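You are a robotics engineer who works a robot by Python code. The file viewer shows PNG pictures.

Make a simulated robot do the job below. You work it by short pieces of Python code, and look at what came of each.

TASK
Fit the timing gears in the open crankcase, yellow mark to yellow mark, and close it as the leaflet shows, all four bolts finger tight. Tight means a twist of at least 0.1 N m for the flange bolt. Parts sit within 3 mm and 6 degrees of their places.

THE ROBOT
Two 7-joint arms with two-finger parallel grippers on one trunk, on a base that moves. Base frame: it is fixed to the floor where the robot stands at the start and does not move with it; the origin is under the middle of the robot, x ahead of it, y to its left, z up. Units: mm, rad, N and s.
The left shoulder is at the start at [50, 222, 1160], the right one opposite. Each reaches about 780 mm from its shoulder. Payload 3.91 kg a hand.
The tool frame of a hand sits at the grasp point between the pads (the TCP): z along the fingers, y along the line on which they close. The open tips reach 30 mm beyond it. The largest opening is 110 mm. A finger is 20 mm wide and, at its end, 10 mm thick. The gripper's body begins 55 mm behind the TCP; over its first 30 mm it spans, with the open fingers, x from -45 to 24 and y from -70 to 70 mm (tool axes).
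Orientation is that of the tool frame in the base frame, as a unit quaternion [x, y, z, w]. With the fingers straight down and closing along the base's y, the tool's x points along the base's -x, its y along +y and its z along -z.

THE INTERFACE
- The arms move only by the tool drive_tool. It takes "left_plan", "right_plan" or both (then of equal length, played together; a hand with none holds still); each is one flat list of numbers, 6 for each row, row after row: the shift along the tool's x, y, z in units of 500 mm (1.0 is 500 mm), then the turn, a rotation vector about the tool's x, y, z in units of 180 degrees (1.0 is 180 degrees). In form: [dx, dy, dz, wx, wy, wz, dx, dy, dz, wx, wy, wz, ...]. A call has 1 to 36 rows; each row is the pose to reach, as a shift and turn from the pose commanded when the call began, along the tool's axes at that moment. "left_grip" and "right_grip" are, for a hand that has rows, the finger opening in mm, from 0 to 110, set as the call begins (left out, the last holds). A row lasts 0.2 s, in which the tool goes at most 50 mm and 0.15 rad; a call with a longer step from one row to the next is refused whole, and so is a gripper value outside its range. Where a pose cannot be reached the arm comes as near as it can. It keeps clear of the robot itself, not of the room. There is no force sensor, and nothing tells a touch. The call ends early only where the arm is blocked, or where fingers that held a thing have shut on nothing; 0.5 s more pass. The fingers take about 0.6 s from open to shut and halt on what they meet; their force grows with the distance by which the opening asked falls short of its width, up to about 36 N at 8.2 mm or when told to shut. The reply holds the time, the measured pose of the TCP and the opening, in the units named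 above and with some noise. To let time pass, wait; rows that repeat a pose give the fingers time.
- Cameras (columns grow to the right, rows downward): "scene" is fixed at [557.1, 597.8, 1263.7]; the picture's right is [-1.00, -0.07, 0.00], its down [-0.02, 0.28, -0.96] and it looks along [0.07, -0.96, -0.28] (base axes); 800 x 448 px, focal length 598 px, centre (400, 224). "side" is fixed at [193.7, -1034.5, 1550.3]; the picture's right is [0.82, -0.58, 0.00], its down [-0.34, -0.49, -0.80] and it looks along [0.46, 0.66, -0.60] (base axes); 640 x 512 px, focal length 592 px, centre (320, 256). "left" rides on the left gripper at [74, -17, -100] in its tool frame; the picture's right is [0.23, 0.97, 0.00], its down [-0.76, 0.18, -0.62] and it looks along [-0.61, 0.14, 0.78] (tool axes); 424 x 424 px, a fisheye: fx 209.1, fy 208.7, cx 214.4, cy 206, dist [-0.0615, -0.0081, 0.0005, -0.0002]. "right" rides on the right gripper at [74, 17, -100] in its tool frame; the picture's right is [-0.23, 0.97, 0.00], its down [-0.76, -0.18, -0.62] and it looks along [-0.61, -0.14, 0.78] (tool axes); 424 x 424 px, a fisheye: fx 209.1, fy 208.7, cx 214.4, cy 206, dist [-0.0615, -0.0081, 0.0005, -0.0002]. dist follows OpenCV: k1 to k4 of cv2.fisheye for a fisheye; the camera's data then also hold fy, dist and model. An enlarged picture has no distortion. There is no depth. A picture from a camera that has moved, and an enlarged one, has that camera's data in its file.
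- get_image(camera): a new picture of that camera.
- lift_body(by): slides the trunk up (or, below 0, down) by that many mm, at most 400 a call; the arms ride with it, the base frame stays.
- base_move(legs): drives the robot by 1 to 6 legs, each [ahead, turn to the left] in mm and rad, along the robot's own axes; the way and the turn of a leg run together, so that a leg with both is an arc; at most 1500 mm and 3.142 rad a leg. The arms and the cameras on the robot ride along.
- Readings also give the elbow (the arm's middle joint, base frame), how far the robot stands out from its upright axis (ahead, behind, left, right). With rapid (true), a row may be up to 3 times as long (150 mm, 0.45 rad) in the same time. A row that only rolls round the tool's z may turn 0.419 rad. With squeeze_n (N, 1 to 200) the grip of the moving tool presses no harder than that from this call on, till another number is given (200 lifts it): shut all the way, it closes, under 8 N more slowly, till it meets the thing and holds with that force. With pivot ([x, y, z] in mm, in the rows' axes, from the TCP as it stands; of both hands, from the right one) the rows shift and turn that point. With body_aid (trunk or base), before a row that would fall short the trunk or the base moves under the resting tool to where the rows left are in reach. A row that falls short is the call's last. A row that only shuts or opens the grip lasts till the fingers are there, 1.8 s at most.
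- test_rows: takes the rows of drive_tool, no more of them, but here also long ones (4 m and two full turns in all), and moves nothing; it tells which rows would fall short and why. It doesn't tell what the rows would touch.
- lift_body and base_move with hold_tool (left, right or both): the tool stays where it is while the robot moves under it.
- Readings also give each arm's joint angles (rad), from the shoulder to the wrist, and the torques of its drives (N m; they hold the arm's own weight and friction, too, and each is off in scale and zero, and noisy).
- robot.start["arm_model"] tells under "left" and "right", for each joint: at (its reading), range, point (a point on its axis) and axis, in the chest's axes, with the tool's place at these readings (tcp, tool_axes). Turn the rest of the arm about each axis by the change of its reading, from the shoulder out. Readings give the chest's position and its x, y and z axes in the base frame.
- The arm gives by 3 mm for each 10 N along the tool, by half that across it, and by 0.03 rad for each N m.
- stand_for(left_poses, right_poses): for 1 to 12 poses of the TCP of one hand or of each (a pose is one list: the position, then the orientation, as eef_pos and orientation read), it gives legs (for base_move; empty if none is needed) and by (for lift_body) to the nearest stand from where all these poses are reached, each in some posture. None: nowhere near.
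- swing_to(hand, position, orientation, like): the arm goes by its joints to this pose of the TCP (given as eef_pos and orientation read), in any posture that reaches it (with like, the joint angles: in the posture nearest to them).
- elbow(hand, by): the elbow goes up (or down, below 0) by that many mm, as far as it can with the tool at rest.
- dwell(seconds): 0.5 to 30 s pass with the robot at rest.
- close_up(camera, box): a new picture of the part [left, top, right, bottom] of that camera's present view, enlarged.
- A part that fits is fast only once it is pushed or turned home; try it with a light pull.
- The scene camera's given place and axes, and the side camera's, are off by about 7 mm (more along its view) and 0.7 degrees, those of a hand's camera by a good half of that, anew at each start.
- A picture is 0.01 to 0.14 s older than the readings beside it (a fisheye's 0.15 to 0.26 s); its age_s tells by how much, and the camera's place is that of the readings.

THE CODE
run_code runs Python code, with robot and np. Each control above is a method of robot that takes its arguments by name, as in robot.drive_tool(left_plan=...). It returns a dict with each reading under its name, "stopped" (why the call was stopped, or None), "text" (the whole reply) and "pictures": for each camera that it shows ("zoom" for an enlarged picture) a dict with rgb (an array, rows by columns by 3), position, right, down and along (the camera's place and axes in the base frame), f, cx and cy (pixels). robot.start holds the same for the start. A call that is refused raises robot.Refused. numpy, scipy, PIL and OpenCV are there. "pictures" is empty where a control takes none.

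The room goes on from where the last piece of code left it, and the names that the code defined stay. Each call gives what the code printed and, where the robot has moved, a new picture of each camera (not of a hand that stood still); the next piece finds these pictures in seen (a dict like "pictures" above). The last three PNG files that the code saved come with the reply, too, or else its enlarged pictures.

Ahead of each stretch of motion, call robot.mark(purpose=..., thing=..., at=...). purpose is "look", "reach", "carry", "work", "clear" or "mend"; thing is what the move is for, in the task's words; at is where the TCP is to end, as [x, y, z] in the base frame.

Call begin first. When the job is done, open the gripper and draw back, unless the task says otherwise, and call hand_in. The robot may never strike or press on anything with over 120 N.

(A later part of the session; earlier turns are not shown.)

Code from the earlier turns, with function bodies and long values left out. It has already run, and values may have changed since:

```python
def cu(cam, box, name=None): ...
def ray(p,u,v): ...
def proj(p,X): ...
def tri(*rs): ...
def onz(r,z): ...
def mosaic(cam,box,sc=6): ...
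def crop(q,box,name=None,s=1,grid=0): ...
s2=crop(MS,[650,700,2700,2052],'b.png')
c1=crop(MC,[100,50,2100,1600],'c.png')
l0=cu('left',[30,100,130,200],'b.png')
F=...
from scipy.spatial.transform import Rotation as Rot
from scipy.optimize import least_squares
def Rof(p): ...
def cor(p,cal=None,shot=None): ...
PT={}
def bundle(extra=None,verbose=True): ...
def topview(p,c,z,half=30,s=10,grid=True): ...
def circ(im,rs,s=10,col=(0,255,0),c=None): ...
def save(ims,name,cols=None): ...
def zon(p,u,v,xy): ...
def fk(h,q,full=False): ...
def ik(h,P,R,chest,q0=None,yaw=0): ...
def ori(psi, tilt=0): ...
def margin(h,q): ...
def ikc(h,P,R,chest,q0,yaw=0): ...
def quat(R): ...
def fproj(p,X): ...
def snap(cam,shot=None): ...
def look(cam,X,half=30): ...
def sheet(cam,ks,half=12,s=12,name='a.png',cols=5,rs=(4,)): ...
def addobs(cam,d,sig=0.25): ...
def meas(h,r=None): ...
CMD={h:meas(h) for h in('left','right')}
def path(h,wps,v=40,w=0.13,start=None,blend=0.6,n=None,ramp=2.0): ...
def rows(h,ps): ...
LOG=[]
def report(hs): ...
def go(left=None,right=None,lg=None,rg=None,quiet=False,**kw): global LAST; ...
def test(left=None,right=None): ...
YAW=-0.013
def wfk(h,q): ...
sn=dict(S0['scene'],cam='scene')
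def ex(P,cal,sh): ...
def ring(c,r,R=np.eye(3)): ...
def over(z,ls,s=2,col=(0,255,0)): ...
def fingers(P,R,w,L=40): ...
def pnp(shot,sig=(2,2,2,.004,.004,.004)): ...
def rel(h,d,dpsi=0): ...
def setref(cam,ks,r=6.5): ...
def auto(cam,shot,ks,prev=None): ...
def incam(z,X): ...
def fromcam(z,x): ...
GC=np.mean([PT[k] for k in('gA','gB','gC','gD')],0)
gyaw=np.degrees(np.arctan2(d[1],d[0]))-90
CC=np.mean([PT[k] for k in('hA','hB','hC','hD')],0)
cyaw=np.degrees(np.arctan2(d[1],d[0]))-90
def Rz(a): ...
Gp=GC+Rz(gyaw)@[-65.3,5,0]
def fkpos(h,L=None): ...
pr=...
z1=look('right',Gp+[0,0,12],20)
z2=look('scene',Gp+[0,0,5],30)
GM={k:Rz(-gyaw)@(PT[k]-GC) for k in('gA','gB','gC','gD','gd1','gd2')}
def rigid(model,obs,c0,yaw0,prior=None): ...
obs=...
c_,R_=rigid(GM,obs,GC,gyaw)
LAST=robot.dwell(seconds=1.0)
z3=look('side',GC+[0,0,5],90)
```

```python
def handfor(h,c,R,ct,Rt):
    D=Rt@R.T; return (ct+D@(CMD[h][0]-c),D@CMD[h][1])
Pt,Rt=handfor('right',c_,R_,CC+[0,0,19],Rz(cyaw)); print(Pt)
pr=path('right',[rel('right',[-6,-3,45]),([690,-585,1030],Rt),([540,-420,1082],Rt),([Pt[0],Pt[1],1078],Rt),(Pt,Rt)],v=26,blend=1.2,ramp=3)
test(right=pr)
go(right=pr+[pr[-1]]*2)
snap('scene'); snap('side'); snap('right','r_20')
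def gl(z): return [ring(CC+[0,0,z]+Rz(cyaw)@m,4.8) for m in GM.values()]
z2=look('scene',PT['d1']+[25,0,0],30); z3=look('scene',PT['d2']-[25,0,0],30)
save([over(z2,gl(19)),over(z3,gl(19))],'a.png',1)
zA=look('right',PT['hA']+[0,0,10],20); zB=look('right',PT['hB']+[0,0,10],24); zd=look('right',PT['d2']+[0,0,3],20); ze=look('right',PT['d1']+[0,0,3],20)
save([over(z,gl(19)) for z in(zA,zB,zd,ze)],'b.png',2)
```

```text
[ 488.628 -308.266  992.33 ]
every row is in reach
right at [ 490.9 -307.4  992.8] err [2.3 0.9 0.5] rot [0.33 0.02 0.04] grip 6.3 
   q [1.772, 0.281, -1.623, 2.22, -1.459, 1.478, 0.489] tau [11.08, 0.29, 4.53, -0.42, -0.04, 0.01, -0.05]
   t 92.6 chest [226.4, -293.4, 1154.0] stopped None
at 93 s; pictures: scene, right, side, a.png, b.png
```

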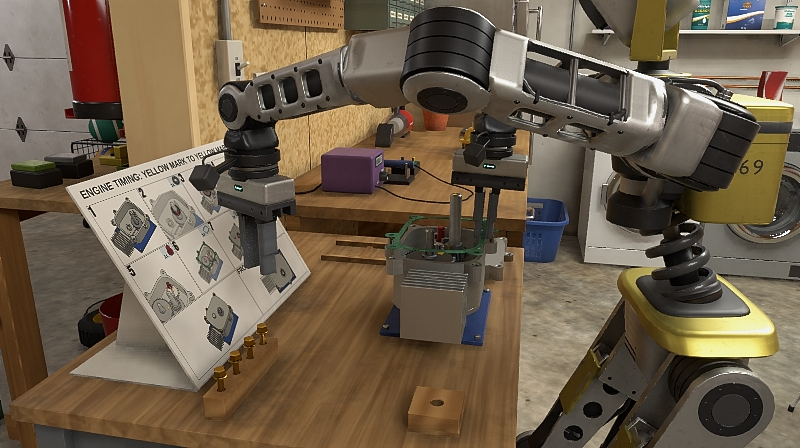

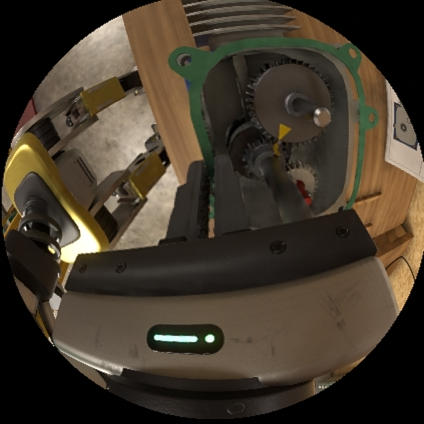

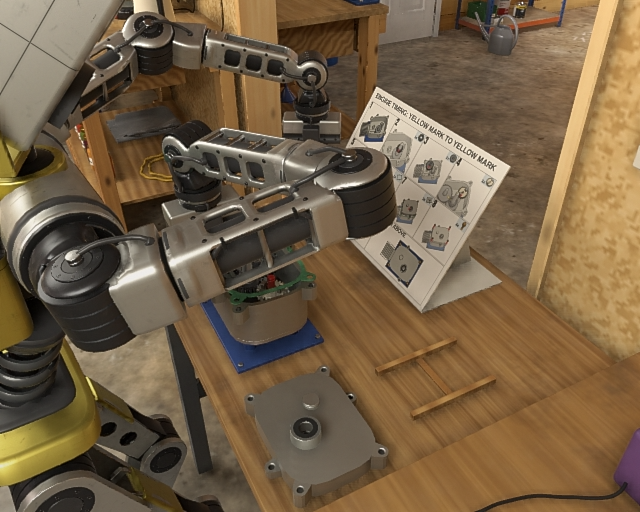

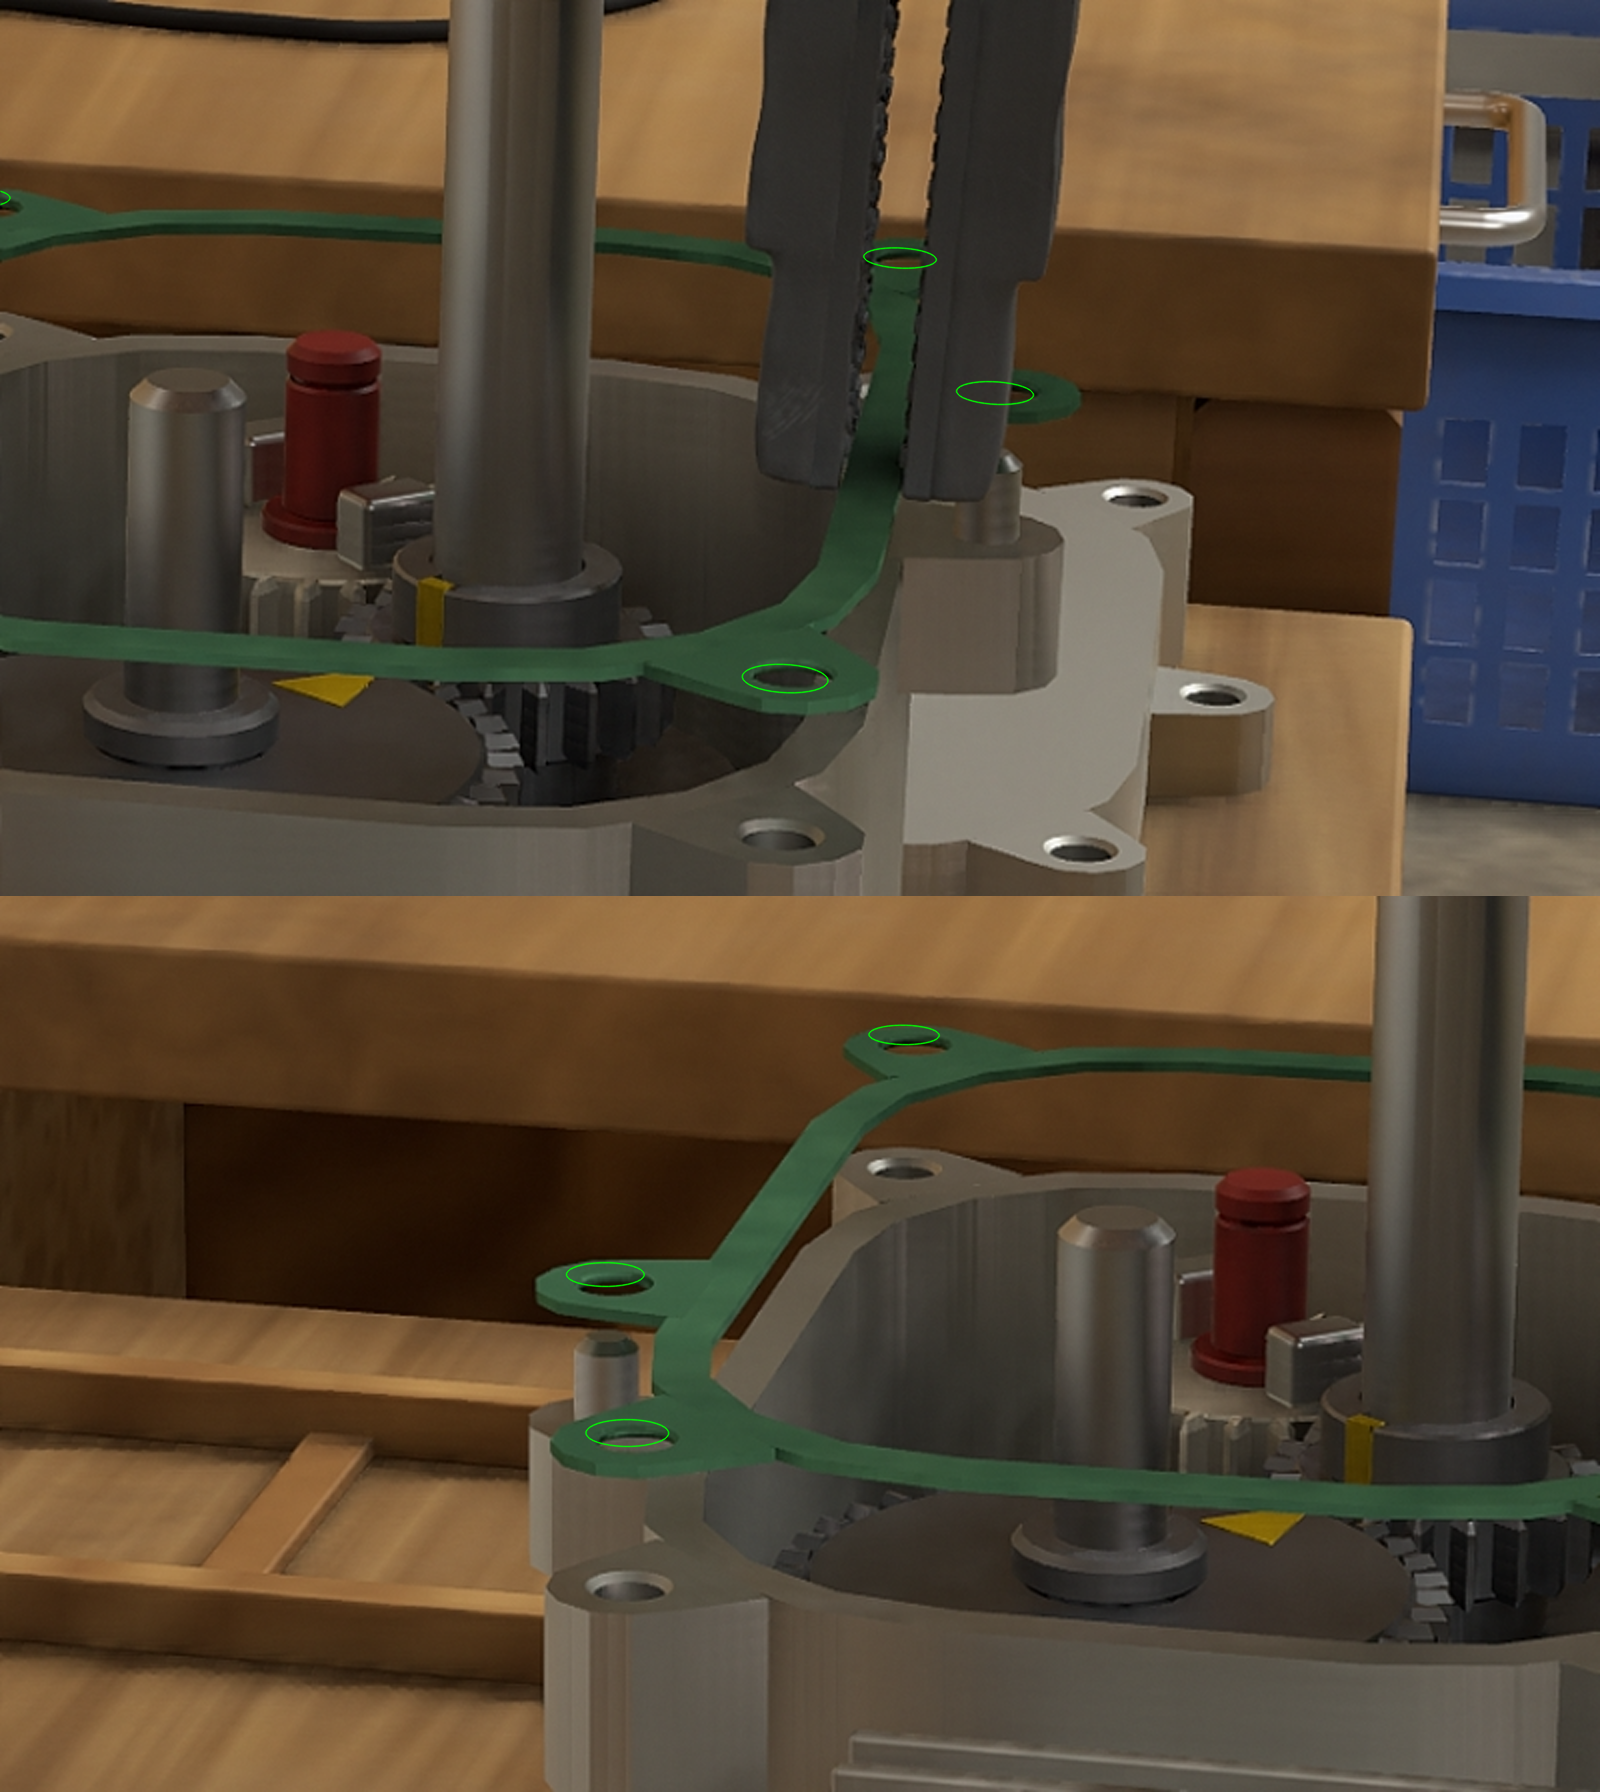

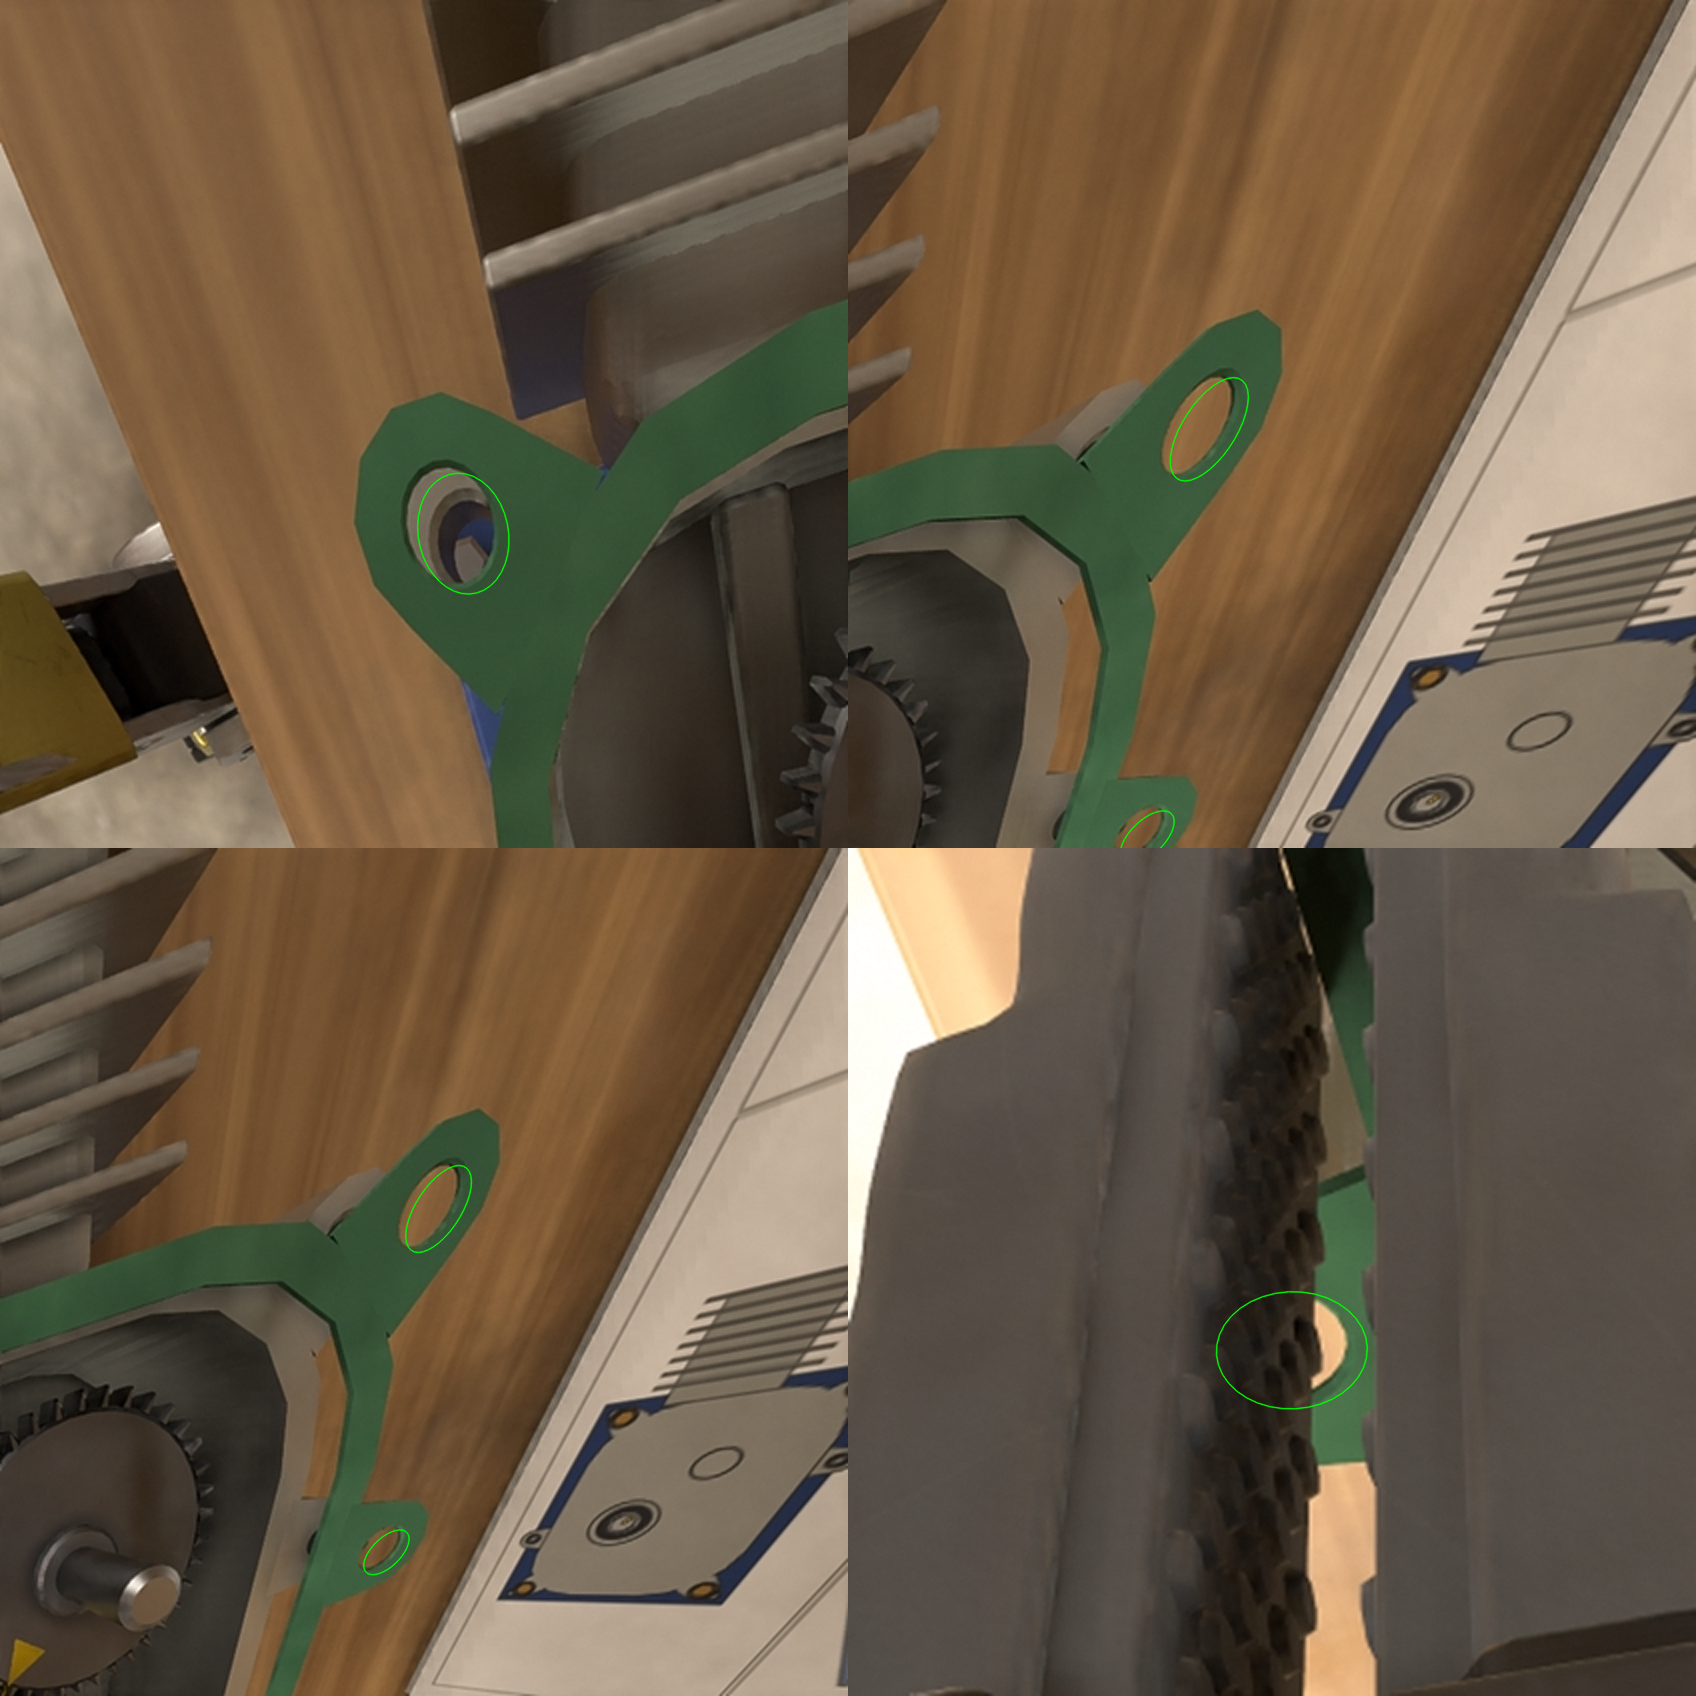

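```python
z4=look('side',(PT['hC']+PT['hD'])/2+[0,0,12],45)
save([over(z4,gl(19)+[ring(PT[k],5.1) for k in('hC','hD')])],'a.png')
```

```text
at 93 s; pictures: a.png
```

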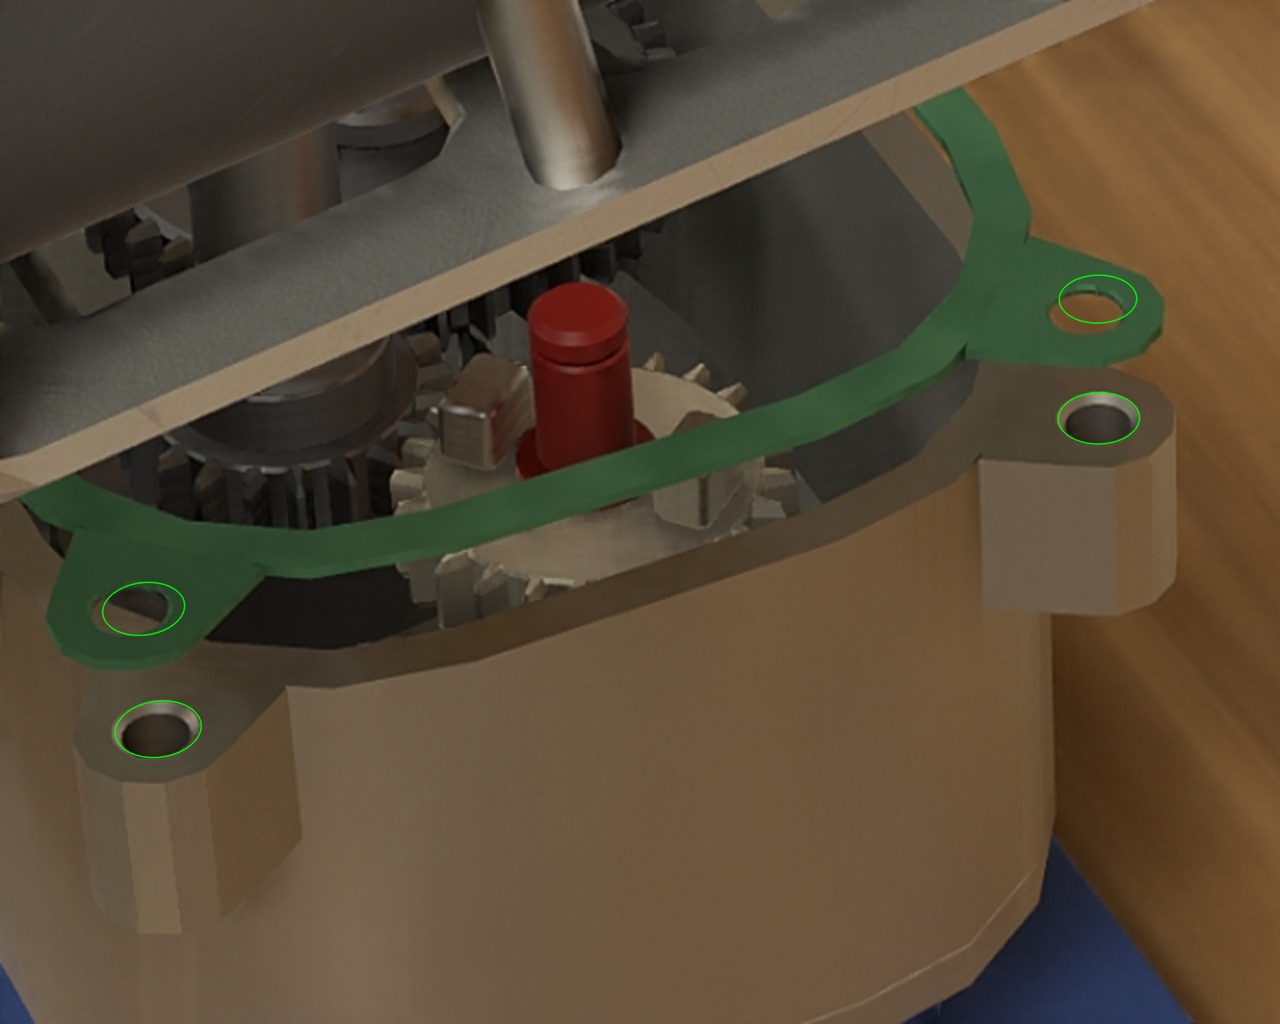

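```python
obs=[(z4,'gD',133/2,612/2),(z4,'gC',1088/2,310/2),(z2,'gA',792/2,676/2),(z2,'gd1',1006/2,392/2),(z3,'gC',915/2,(1044-896)/2),(z3,'gd2',614/2,(1282-896)/2),(z3,'gB',635/2,(1438-896)/2)]
c_,R_=rigid(GM,obs,CC+[0,0,19],cyaw); print(c_-CC,c_+R_@GM['gd1']-PT['d1'],c_+R_@GM['gd2']-PT['d2'])
```

```text
c [ 555.25 -322.35  962.32] rot(uvw) [ 0.18  0.5  -0.18] res 0.6
[-1.126  0.175 18.651] [-1.255  0.406  8.432] [-0.985 -0.543  7.191]
at 93 s; pictures: none, as the robot has not moved
```

```python
Pt,Rt=handfor('right',c_,R_,CC+[-0.3,0.1,14],Rz(cyaw))
pr=path('right',[(Pt,Rt)],v=3); go(right=pr+[pr[-1]]*2)
snap('scene'); snap('side')
z2=look('scene',PT['d1']+[25,0,0],30); z3=look('scene',PT['d2']-[25,0,0],30); z4=look('side',(PT['hC']+PT['hD'])/2+[0,0,12],45)
save([over(z3,gl(14))[:,450:1150],over(z2,gl(14))[:,500:1200]],'a.png'); save([over(z4,gl(14))[200:800]],'b.png')
```

```text
right at [ 489.  -307.9  987.2] err [-0.2  0.5  0.1] rot [-0.03 -0.04 -0.16] grip 6.3 
   q [1.77, 0.274, -1.635, 2.225, -1.477, 1.478, 0.499] tau [10.92, 0.96, 4.39, -0.61, -0.05, -0.02, -0.05]
   t 93.9 chest [226.4, -293.4, 1154.0] stopped None
at 94 s; pictures: scene, right, side, a.png, b.png
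```

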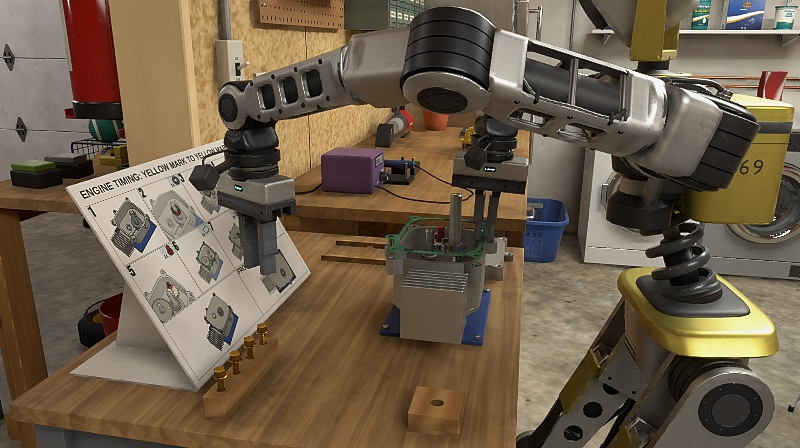

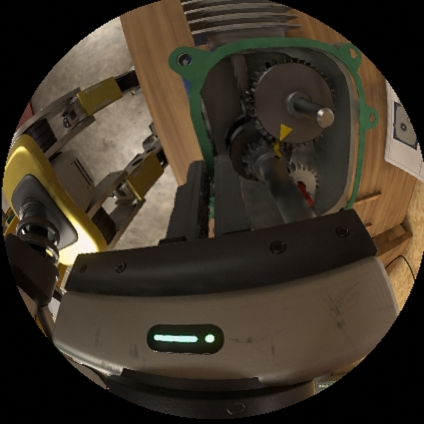

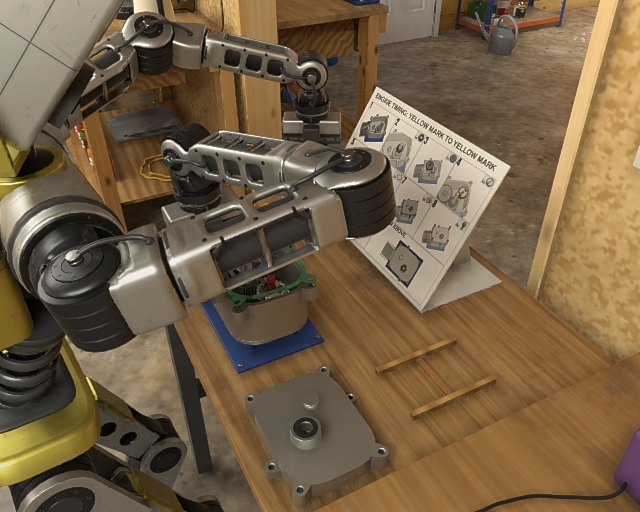

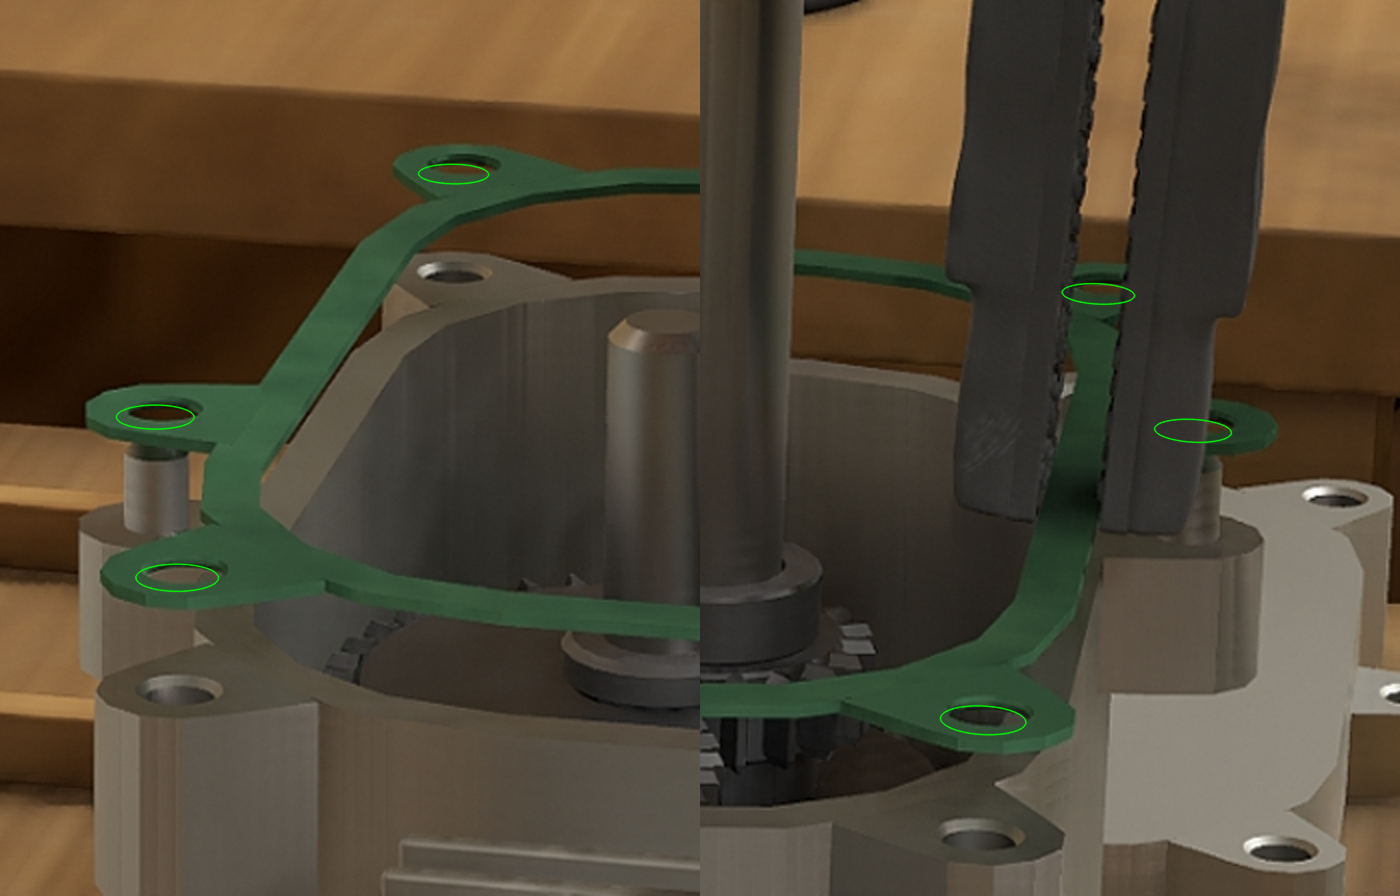

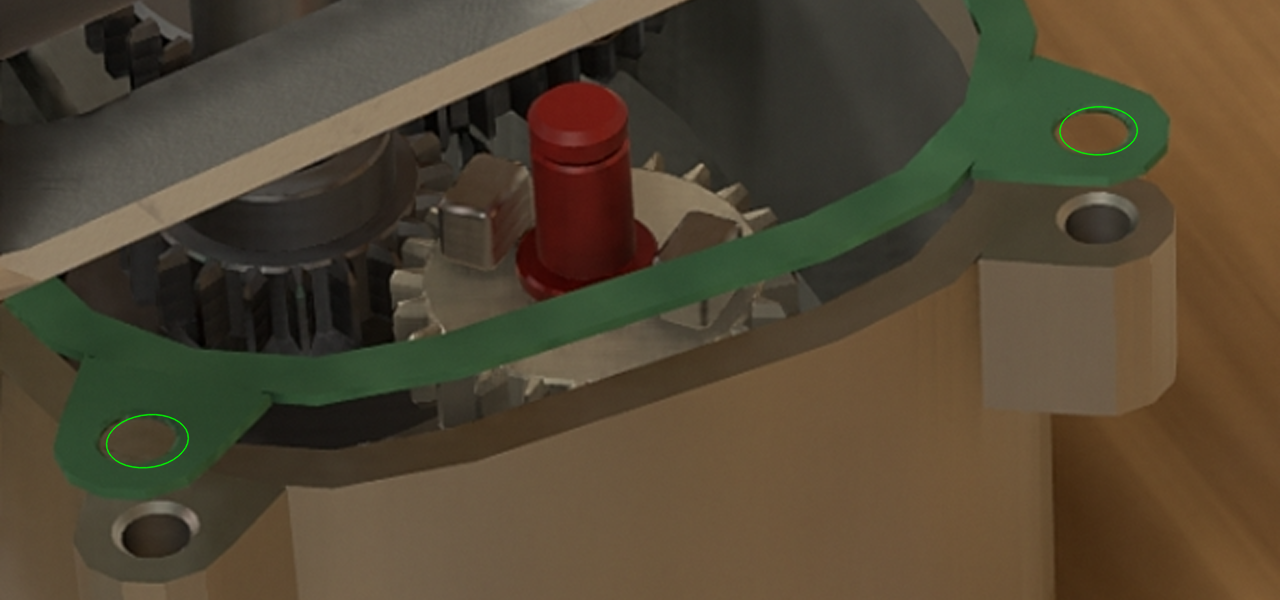

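```python
pr=path('right',[rel('right',[0.6,0.3,-1.5]),rel('right',[0.7,0.3,-12.5])],v=3,blend=0.3); go(right=pr+[pr[-1]])
snap('scene'); snap('side')
z2=look('scene',PT['d1']+[25,0,0],30); z3=look('scene',PT['d2']-[25,0,0],30); z4=look('side',(PT['hC']+PT['hD'])/2+[0,0,12],45)
save([over(z3,[])[:,450:1150],over(z2,[])[:,500:1200]],'a.png'); save([over(z4,[])[200:900]],'b.png')
```

```text
right at [ 489.9 -307.3  976.4] err [0.  0.8 1.8] rot [ 0.06  0.04 -0.16] grip 6.3 
   q [1.752, 0.269, -1.677, 2.225, -1.517, 1.45, 0.504] tau [10.98, 0.1, 4.02, -0.11, -0.16, -0.12, -0.05]
   t 95.7 chest [225.6, -293.2, 1156.8] stopped None
at 96 s; pictures: scene, right, side, a.png, b.png
```

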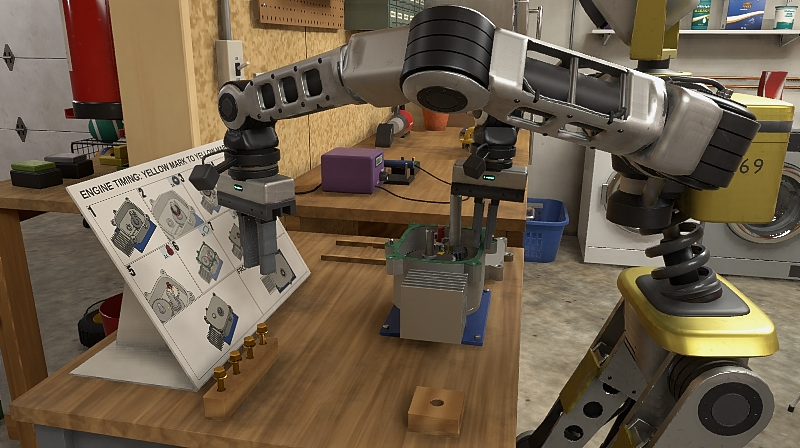

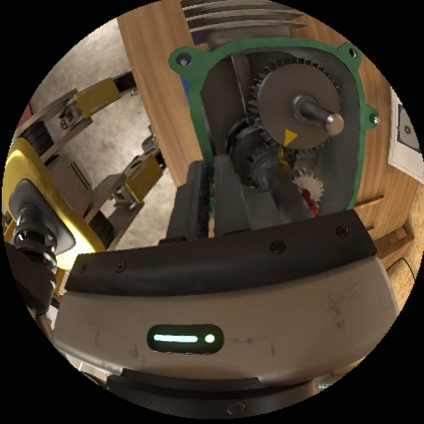

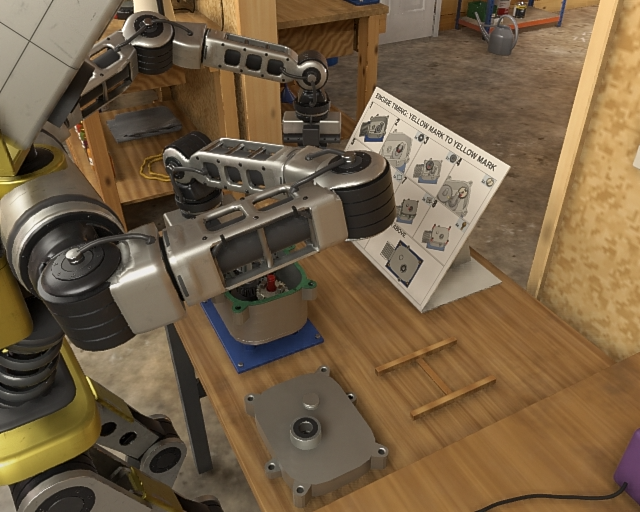

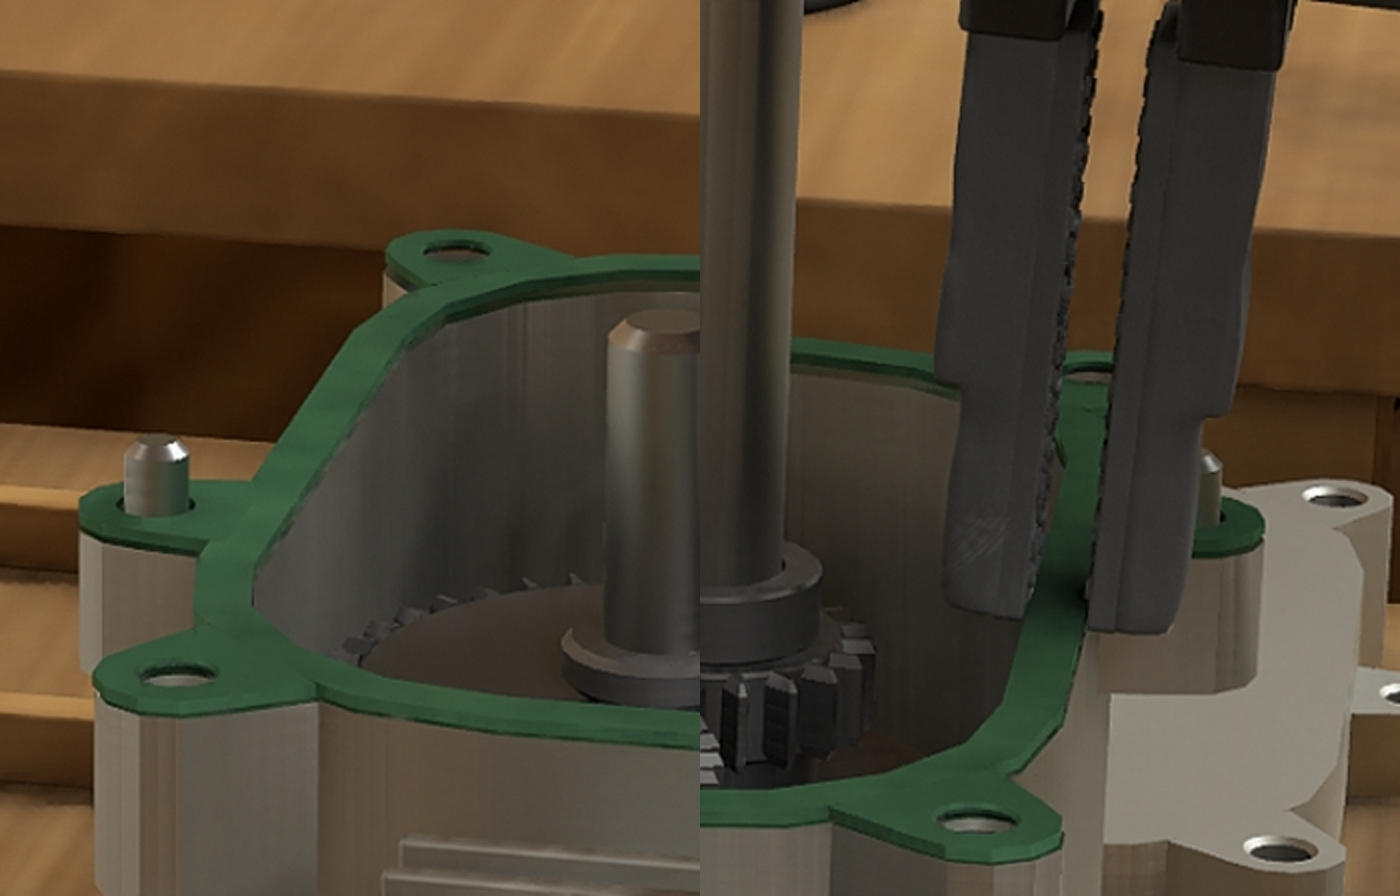

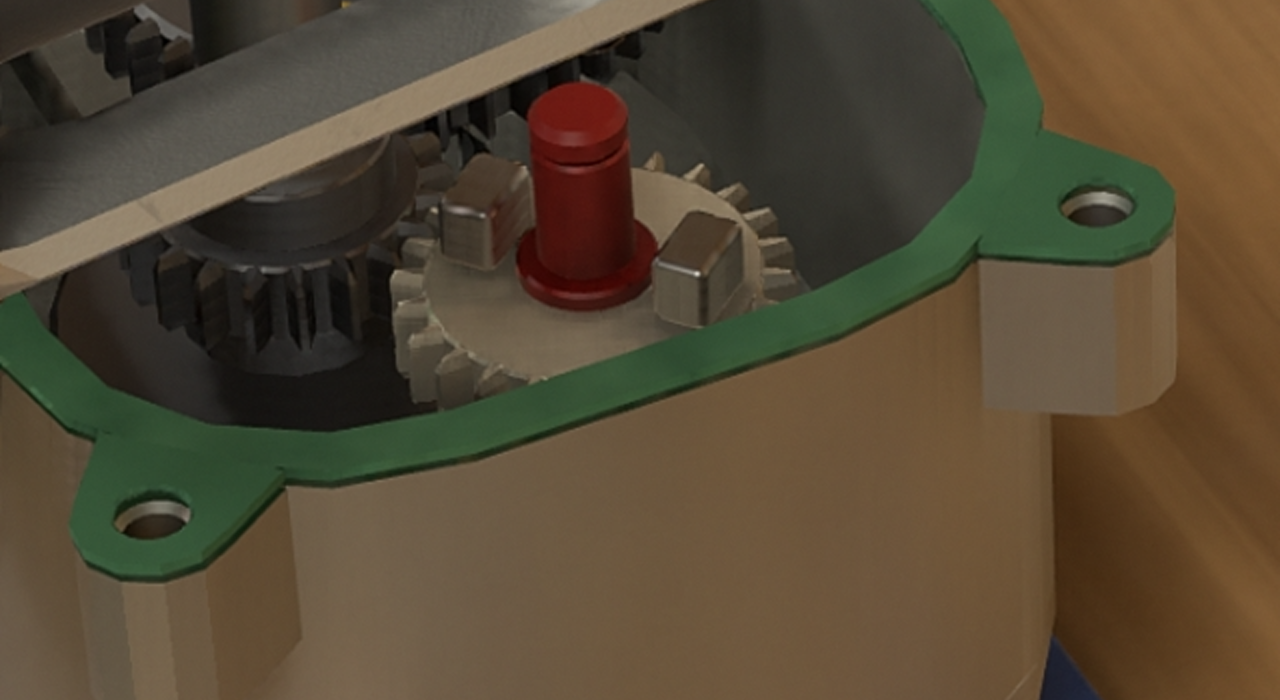

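```python
zc_=PT['cA'][2]
for k,uv,z in[('cB',(514,496),zc_),('cC',(859,988),zc_),('cd2',(673,662),PT['cd1'][2])]: PT[k]=onz(ray(cor(s2),*uv),z); F[k]=[(s2,)+uv]
VC=np.mean([PT[k] for k in('cA','cB','cC','cD')],0); d=(PT['cA']-PT['cD']+PT['cB']-PT['cC']); vyaw=np.degrees(np.arctan2(d[1],d[0]))-90
crk=Rz(-cyaw)@(PT['crank']-CC); bo=VC+Rz(vyaw)@[crk[0],crk[1],0]; print(VC,vyaw,crk,bo,zon(s2,403,846,bo))
BO=zon(s2,403,846,bo)
print('bottle',onz(ray(cor(sn),483,156),890),'sponge',onz(ray(cor(sn),492,170),890), 'bench corner',tri(ray(cor(c1),1975,190),ray(cor(l0),285,66)))
snap('side'); z=look('side',BO,40); save([circ(topview(z,BO,BO[2]),[10,20,21]),circ(topview(z,BO,zc_),[21])],'a.png')
Rv=ori(119); Pv=np.r_[BO[:2],zc_+33.]
pr=path('right',[rel('right',[-6,0,40]),([465,-400,1030],ori(95)),([Pv[0]+10,Pv[1]+30,990],Rv),(Pv+[0,0,40],Rv),(Pv,Rv)],v=30)
test(right=pr+[(Pv+[0,3,40],Rv),(Pv+[40,60,150],Rv),(np.array([535,-440,1100]),Rv),(np.array([535,-335,1100]),Rv),(np.array([535,-335,1005]),Rv)])
for z in(0,40,80): print(ikc('right',Pv+[0,0,z],Rv,np.array(LAST['chest position']),LAST['right_joint angles'],YAW))
```

```text
[ 495.752 -580.9    846.539] -7.858004412472795 [-19.573 -15.493  80.191] [ 474.244 -593.572  846.539] [ 474.3 -593.6  866.8]
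bottle [  423.341 -1426.456   890.   ] sponge [  409.697 -1192.155   890.   ] bench corner (array([ 390.636, -211.583, 1009.389]), [48.8, 48.8])
right hand would fall short: row 8, 9, 10, 11, 12, 13, 14, 15, 16, 17 (row 8: joint 4 at its end (1 is at the shoulder); short by 31.0 mm and 0.07 rad; another posture of the arm reaches the last pose; with body_aid the robot looks for a place from which the rows are in reach)
(array([ 0.81 ,  1.517, -1.21 ,  2.462, -1.91 ,  1.354, -1.114]), 0.10996049656240865)
(array([ 0.83 ,  1.549, -1.053,  2.493, -1.75 ,  1.45 , -1.14 ]), 2.6893040493523466)
(array([ 0.527,  1.551, -0.556,  2.493, -1.583,  1.572, -1.158]), 6.266237581614761)
at 96 s; pictures: scene, side, a.png
```

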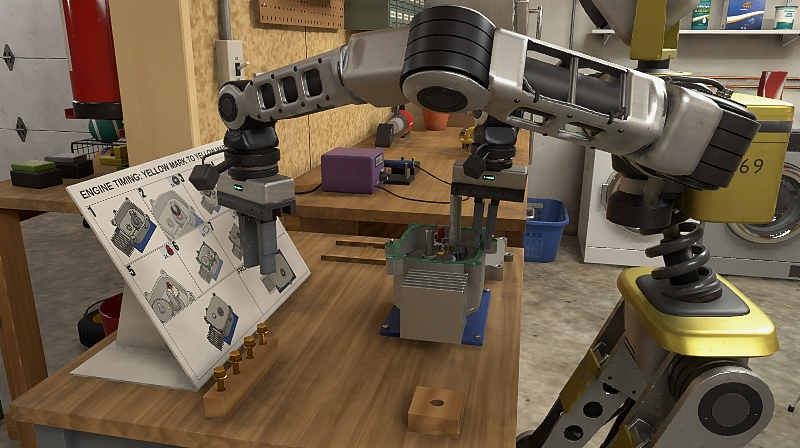

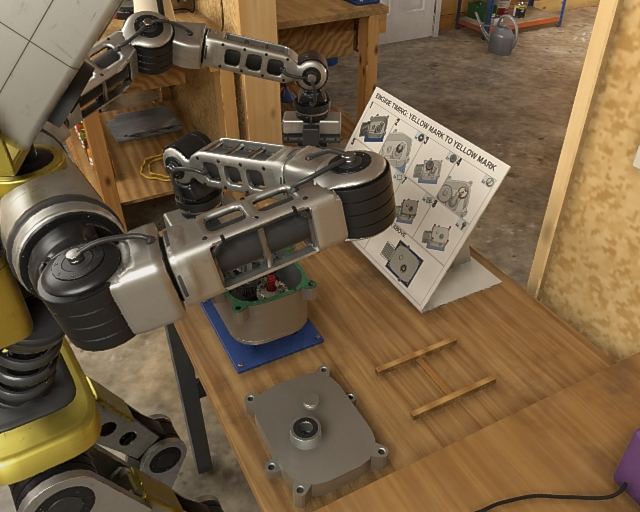

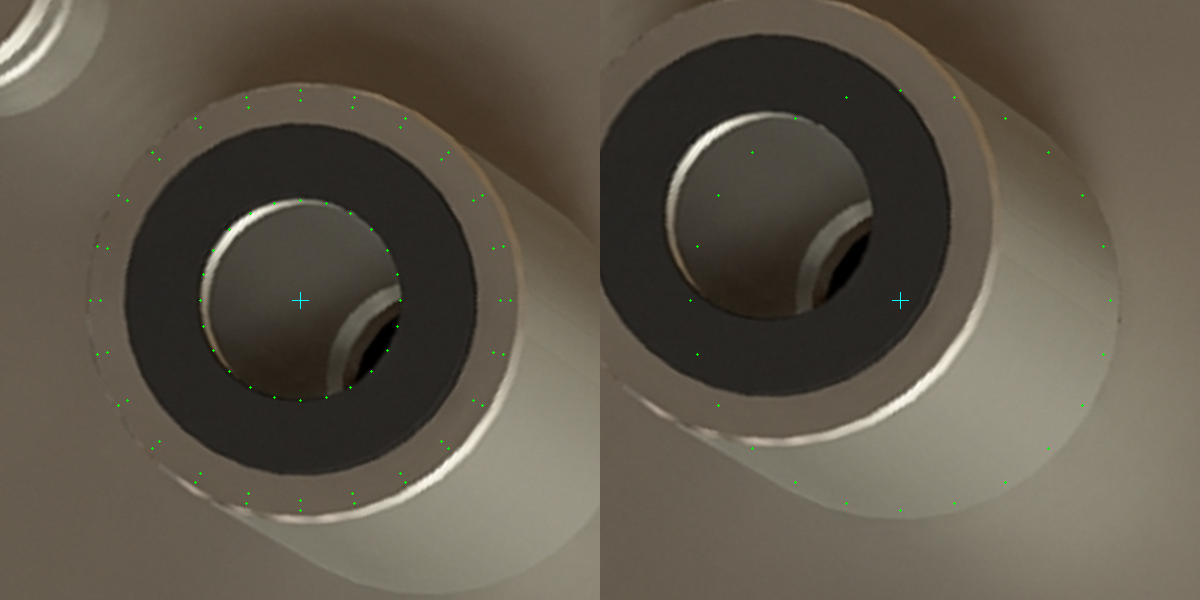

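```python
robot.mark(purpose='clear',thing='gasket',at=[490,-308,1045])
go(right=[CMD['right']],rg=18,squeeze_n=200)
b_={h:meas(h)[0] for h in CMD}; cz=LAST['chest position'][2]
LAST=robot.lift_body(by=70)
dz=LAST['chest position'][2]-cz; print(dz,{h:meas(h)[0]-b_[h] for h in CMD})
for h in CMD: CMD[h]=(CMD[h][0]+[0,0,dz],CMD[h][1])
report(CMD)
pr=path('right',[rel('right',[0,-50,14]),([540,-480,1040],ori(100)),([520,-575,980],Rv),(Pv+[0,0,45],Rv),(Pv+[0,0,24],Rv)],v=30)
test(right=pr+[(Pv,Rv),(Pv+[0,3,40],Rv),(Pv+[60,50,130],Rv),(np.array([540,-470,1100]),Rv),(np.array([535,-335,1100]),Rv),(np.array([535,-335,1005]),Rv)])
snap('right','r_21'); z1=look('right',[560,-325,935],62); save([over(z1,[])],'a.png')
```

```text
right at [ 489.8 -307.3  976.2] err [-0.1  0.8  1.6] rot [0.05 0.04 0.  ] grip 18.4 
   q [1.752, 0.269, -1.677, 2.227, -1.518, 1.45, 0.504] tau [10.87, 0.52, 4.35, -0.48, -0.08, -0.03, -0.03]
   t 96.3 chest [225.7, -293.2, 1156.7] stopped None
66.89999999999986 {'left': array([-0.2, -0.9, 69. ]), 'right': array([ 1. , -0.5, 69.1])}
left at [ 801.6 -142.2 1058.6] err [ 0.7 -3.   1.7] rot [-0.26  0.    0.06] grip 26.5 
   q [1.908, 0.307, -2.187, 1.047, -1.019, 1.321, 1.492] tau [15.81, 0.53, 4.66, -3.2, 0.06, 0.12, 0.01]
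right at [ 490.8 -307.8 1045.3] err [0.9 0.3 3.8] rot [0.05 0.04 0.  ] grip 18.4 
   q [1.759, 0.269, -1.677, 2.227, -1.51, 1.449, 0.503] tau [11.62, 1.04, 4.63, -0.4, 0.06, 0.08, -0.1]
   t 97.7 chest [227.8, -293.0, 1223.6] stopped None
every row is in reach
at 98 s; pictures: scene, right, left, side, a.png
```

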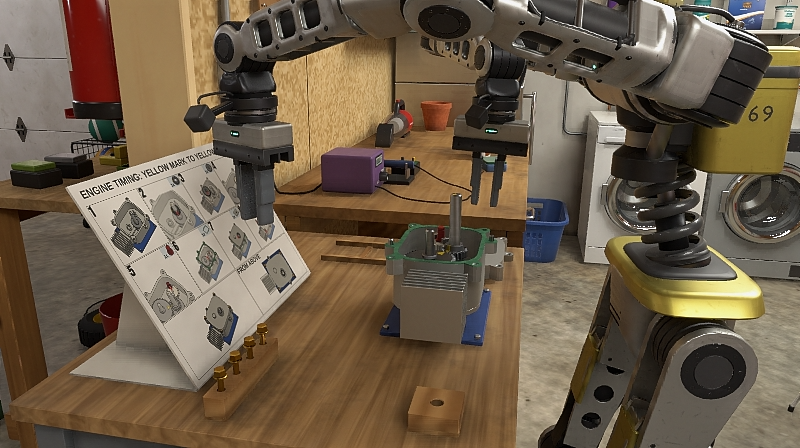

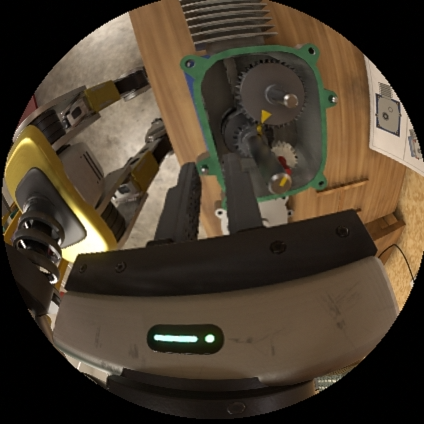

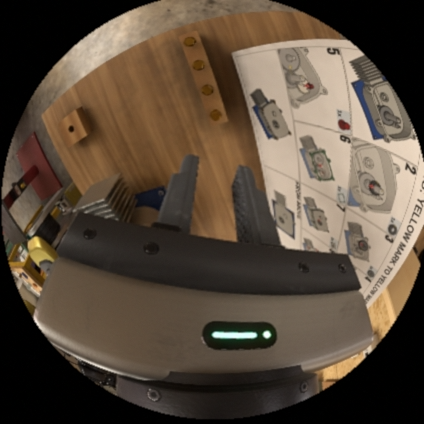

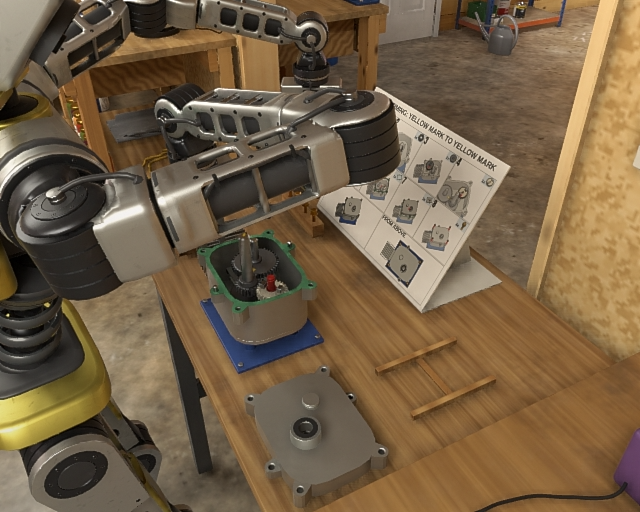

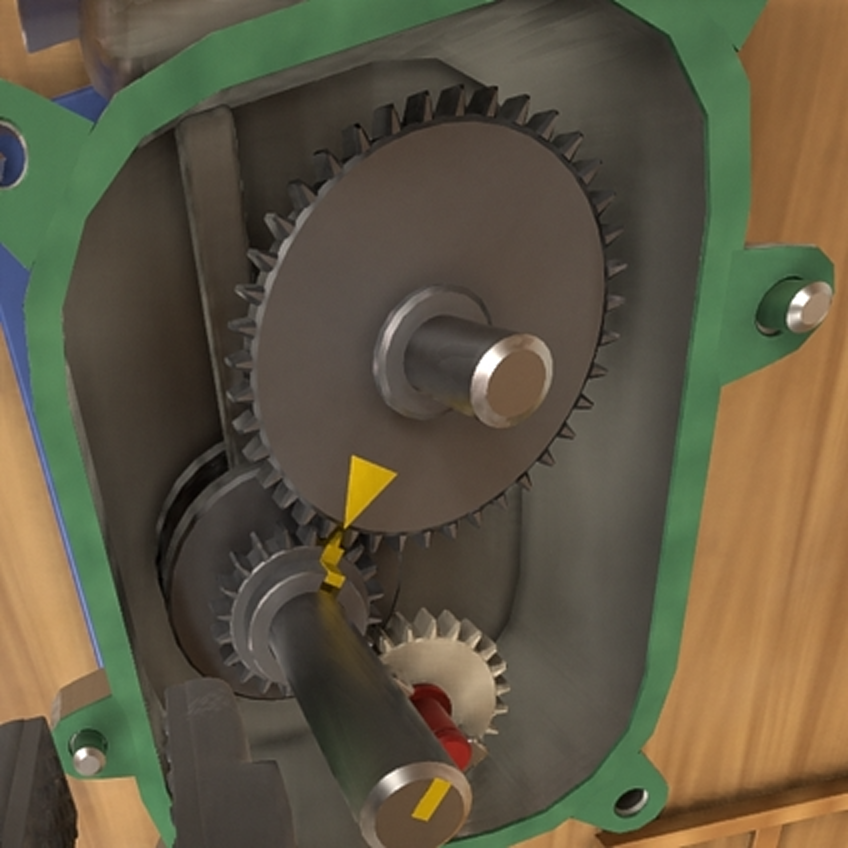

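```python
for h in CMD: CMD[h]=(CMD[h][0]+[0.5,0,2.5],CMD[h][1])
robot.mark(purpose='reach',thing='crankcase cover',at=Pv.tolist())
pr=path('right',[rel('right',[-3,-50,16]),([535,-480,1040],ori(100)),([515,-575,980],Rv),(Pv+[0,0,42],Rv)],v=32,blend=0.9)
go(right=pr+[pr[-1]],rg=32)
snap('scene'); snap('side'); snap('right','r_22')
P,R=meas('right'); ls=fingers(P,R,LAST['right_gripper_width']+2)+[ring(BO,10.1),ring(BO,21.7)]
z1=look('right',BO+[0,0,10],36); save([over(z1,ls)],'a.png')
sheet('right',['cA','cB','cC','cD','cd1','cd2'],name='b.png',cols=3)
```

```text
right at [ 474.1 -592.5  923.9] err [-0.2  1.1  2.4] rot [-0.16 -0.04 -0.18] grip 32.4 
   q [1.436, 1.478, -1.953, 2.428, -1.984, 1.255, -1.07] tau [5.45, 0.64, 3.28, 2.67, 0.07, 0.05, 0.01]
   t 100.9 chest [227.6, -293.0, 1223.7] stopped None
at 101 s; pictures: scene, right, side, a.png, b.png
```

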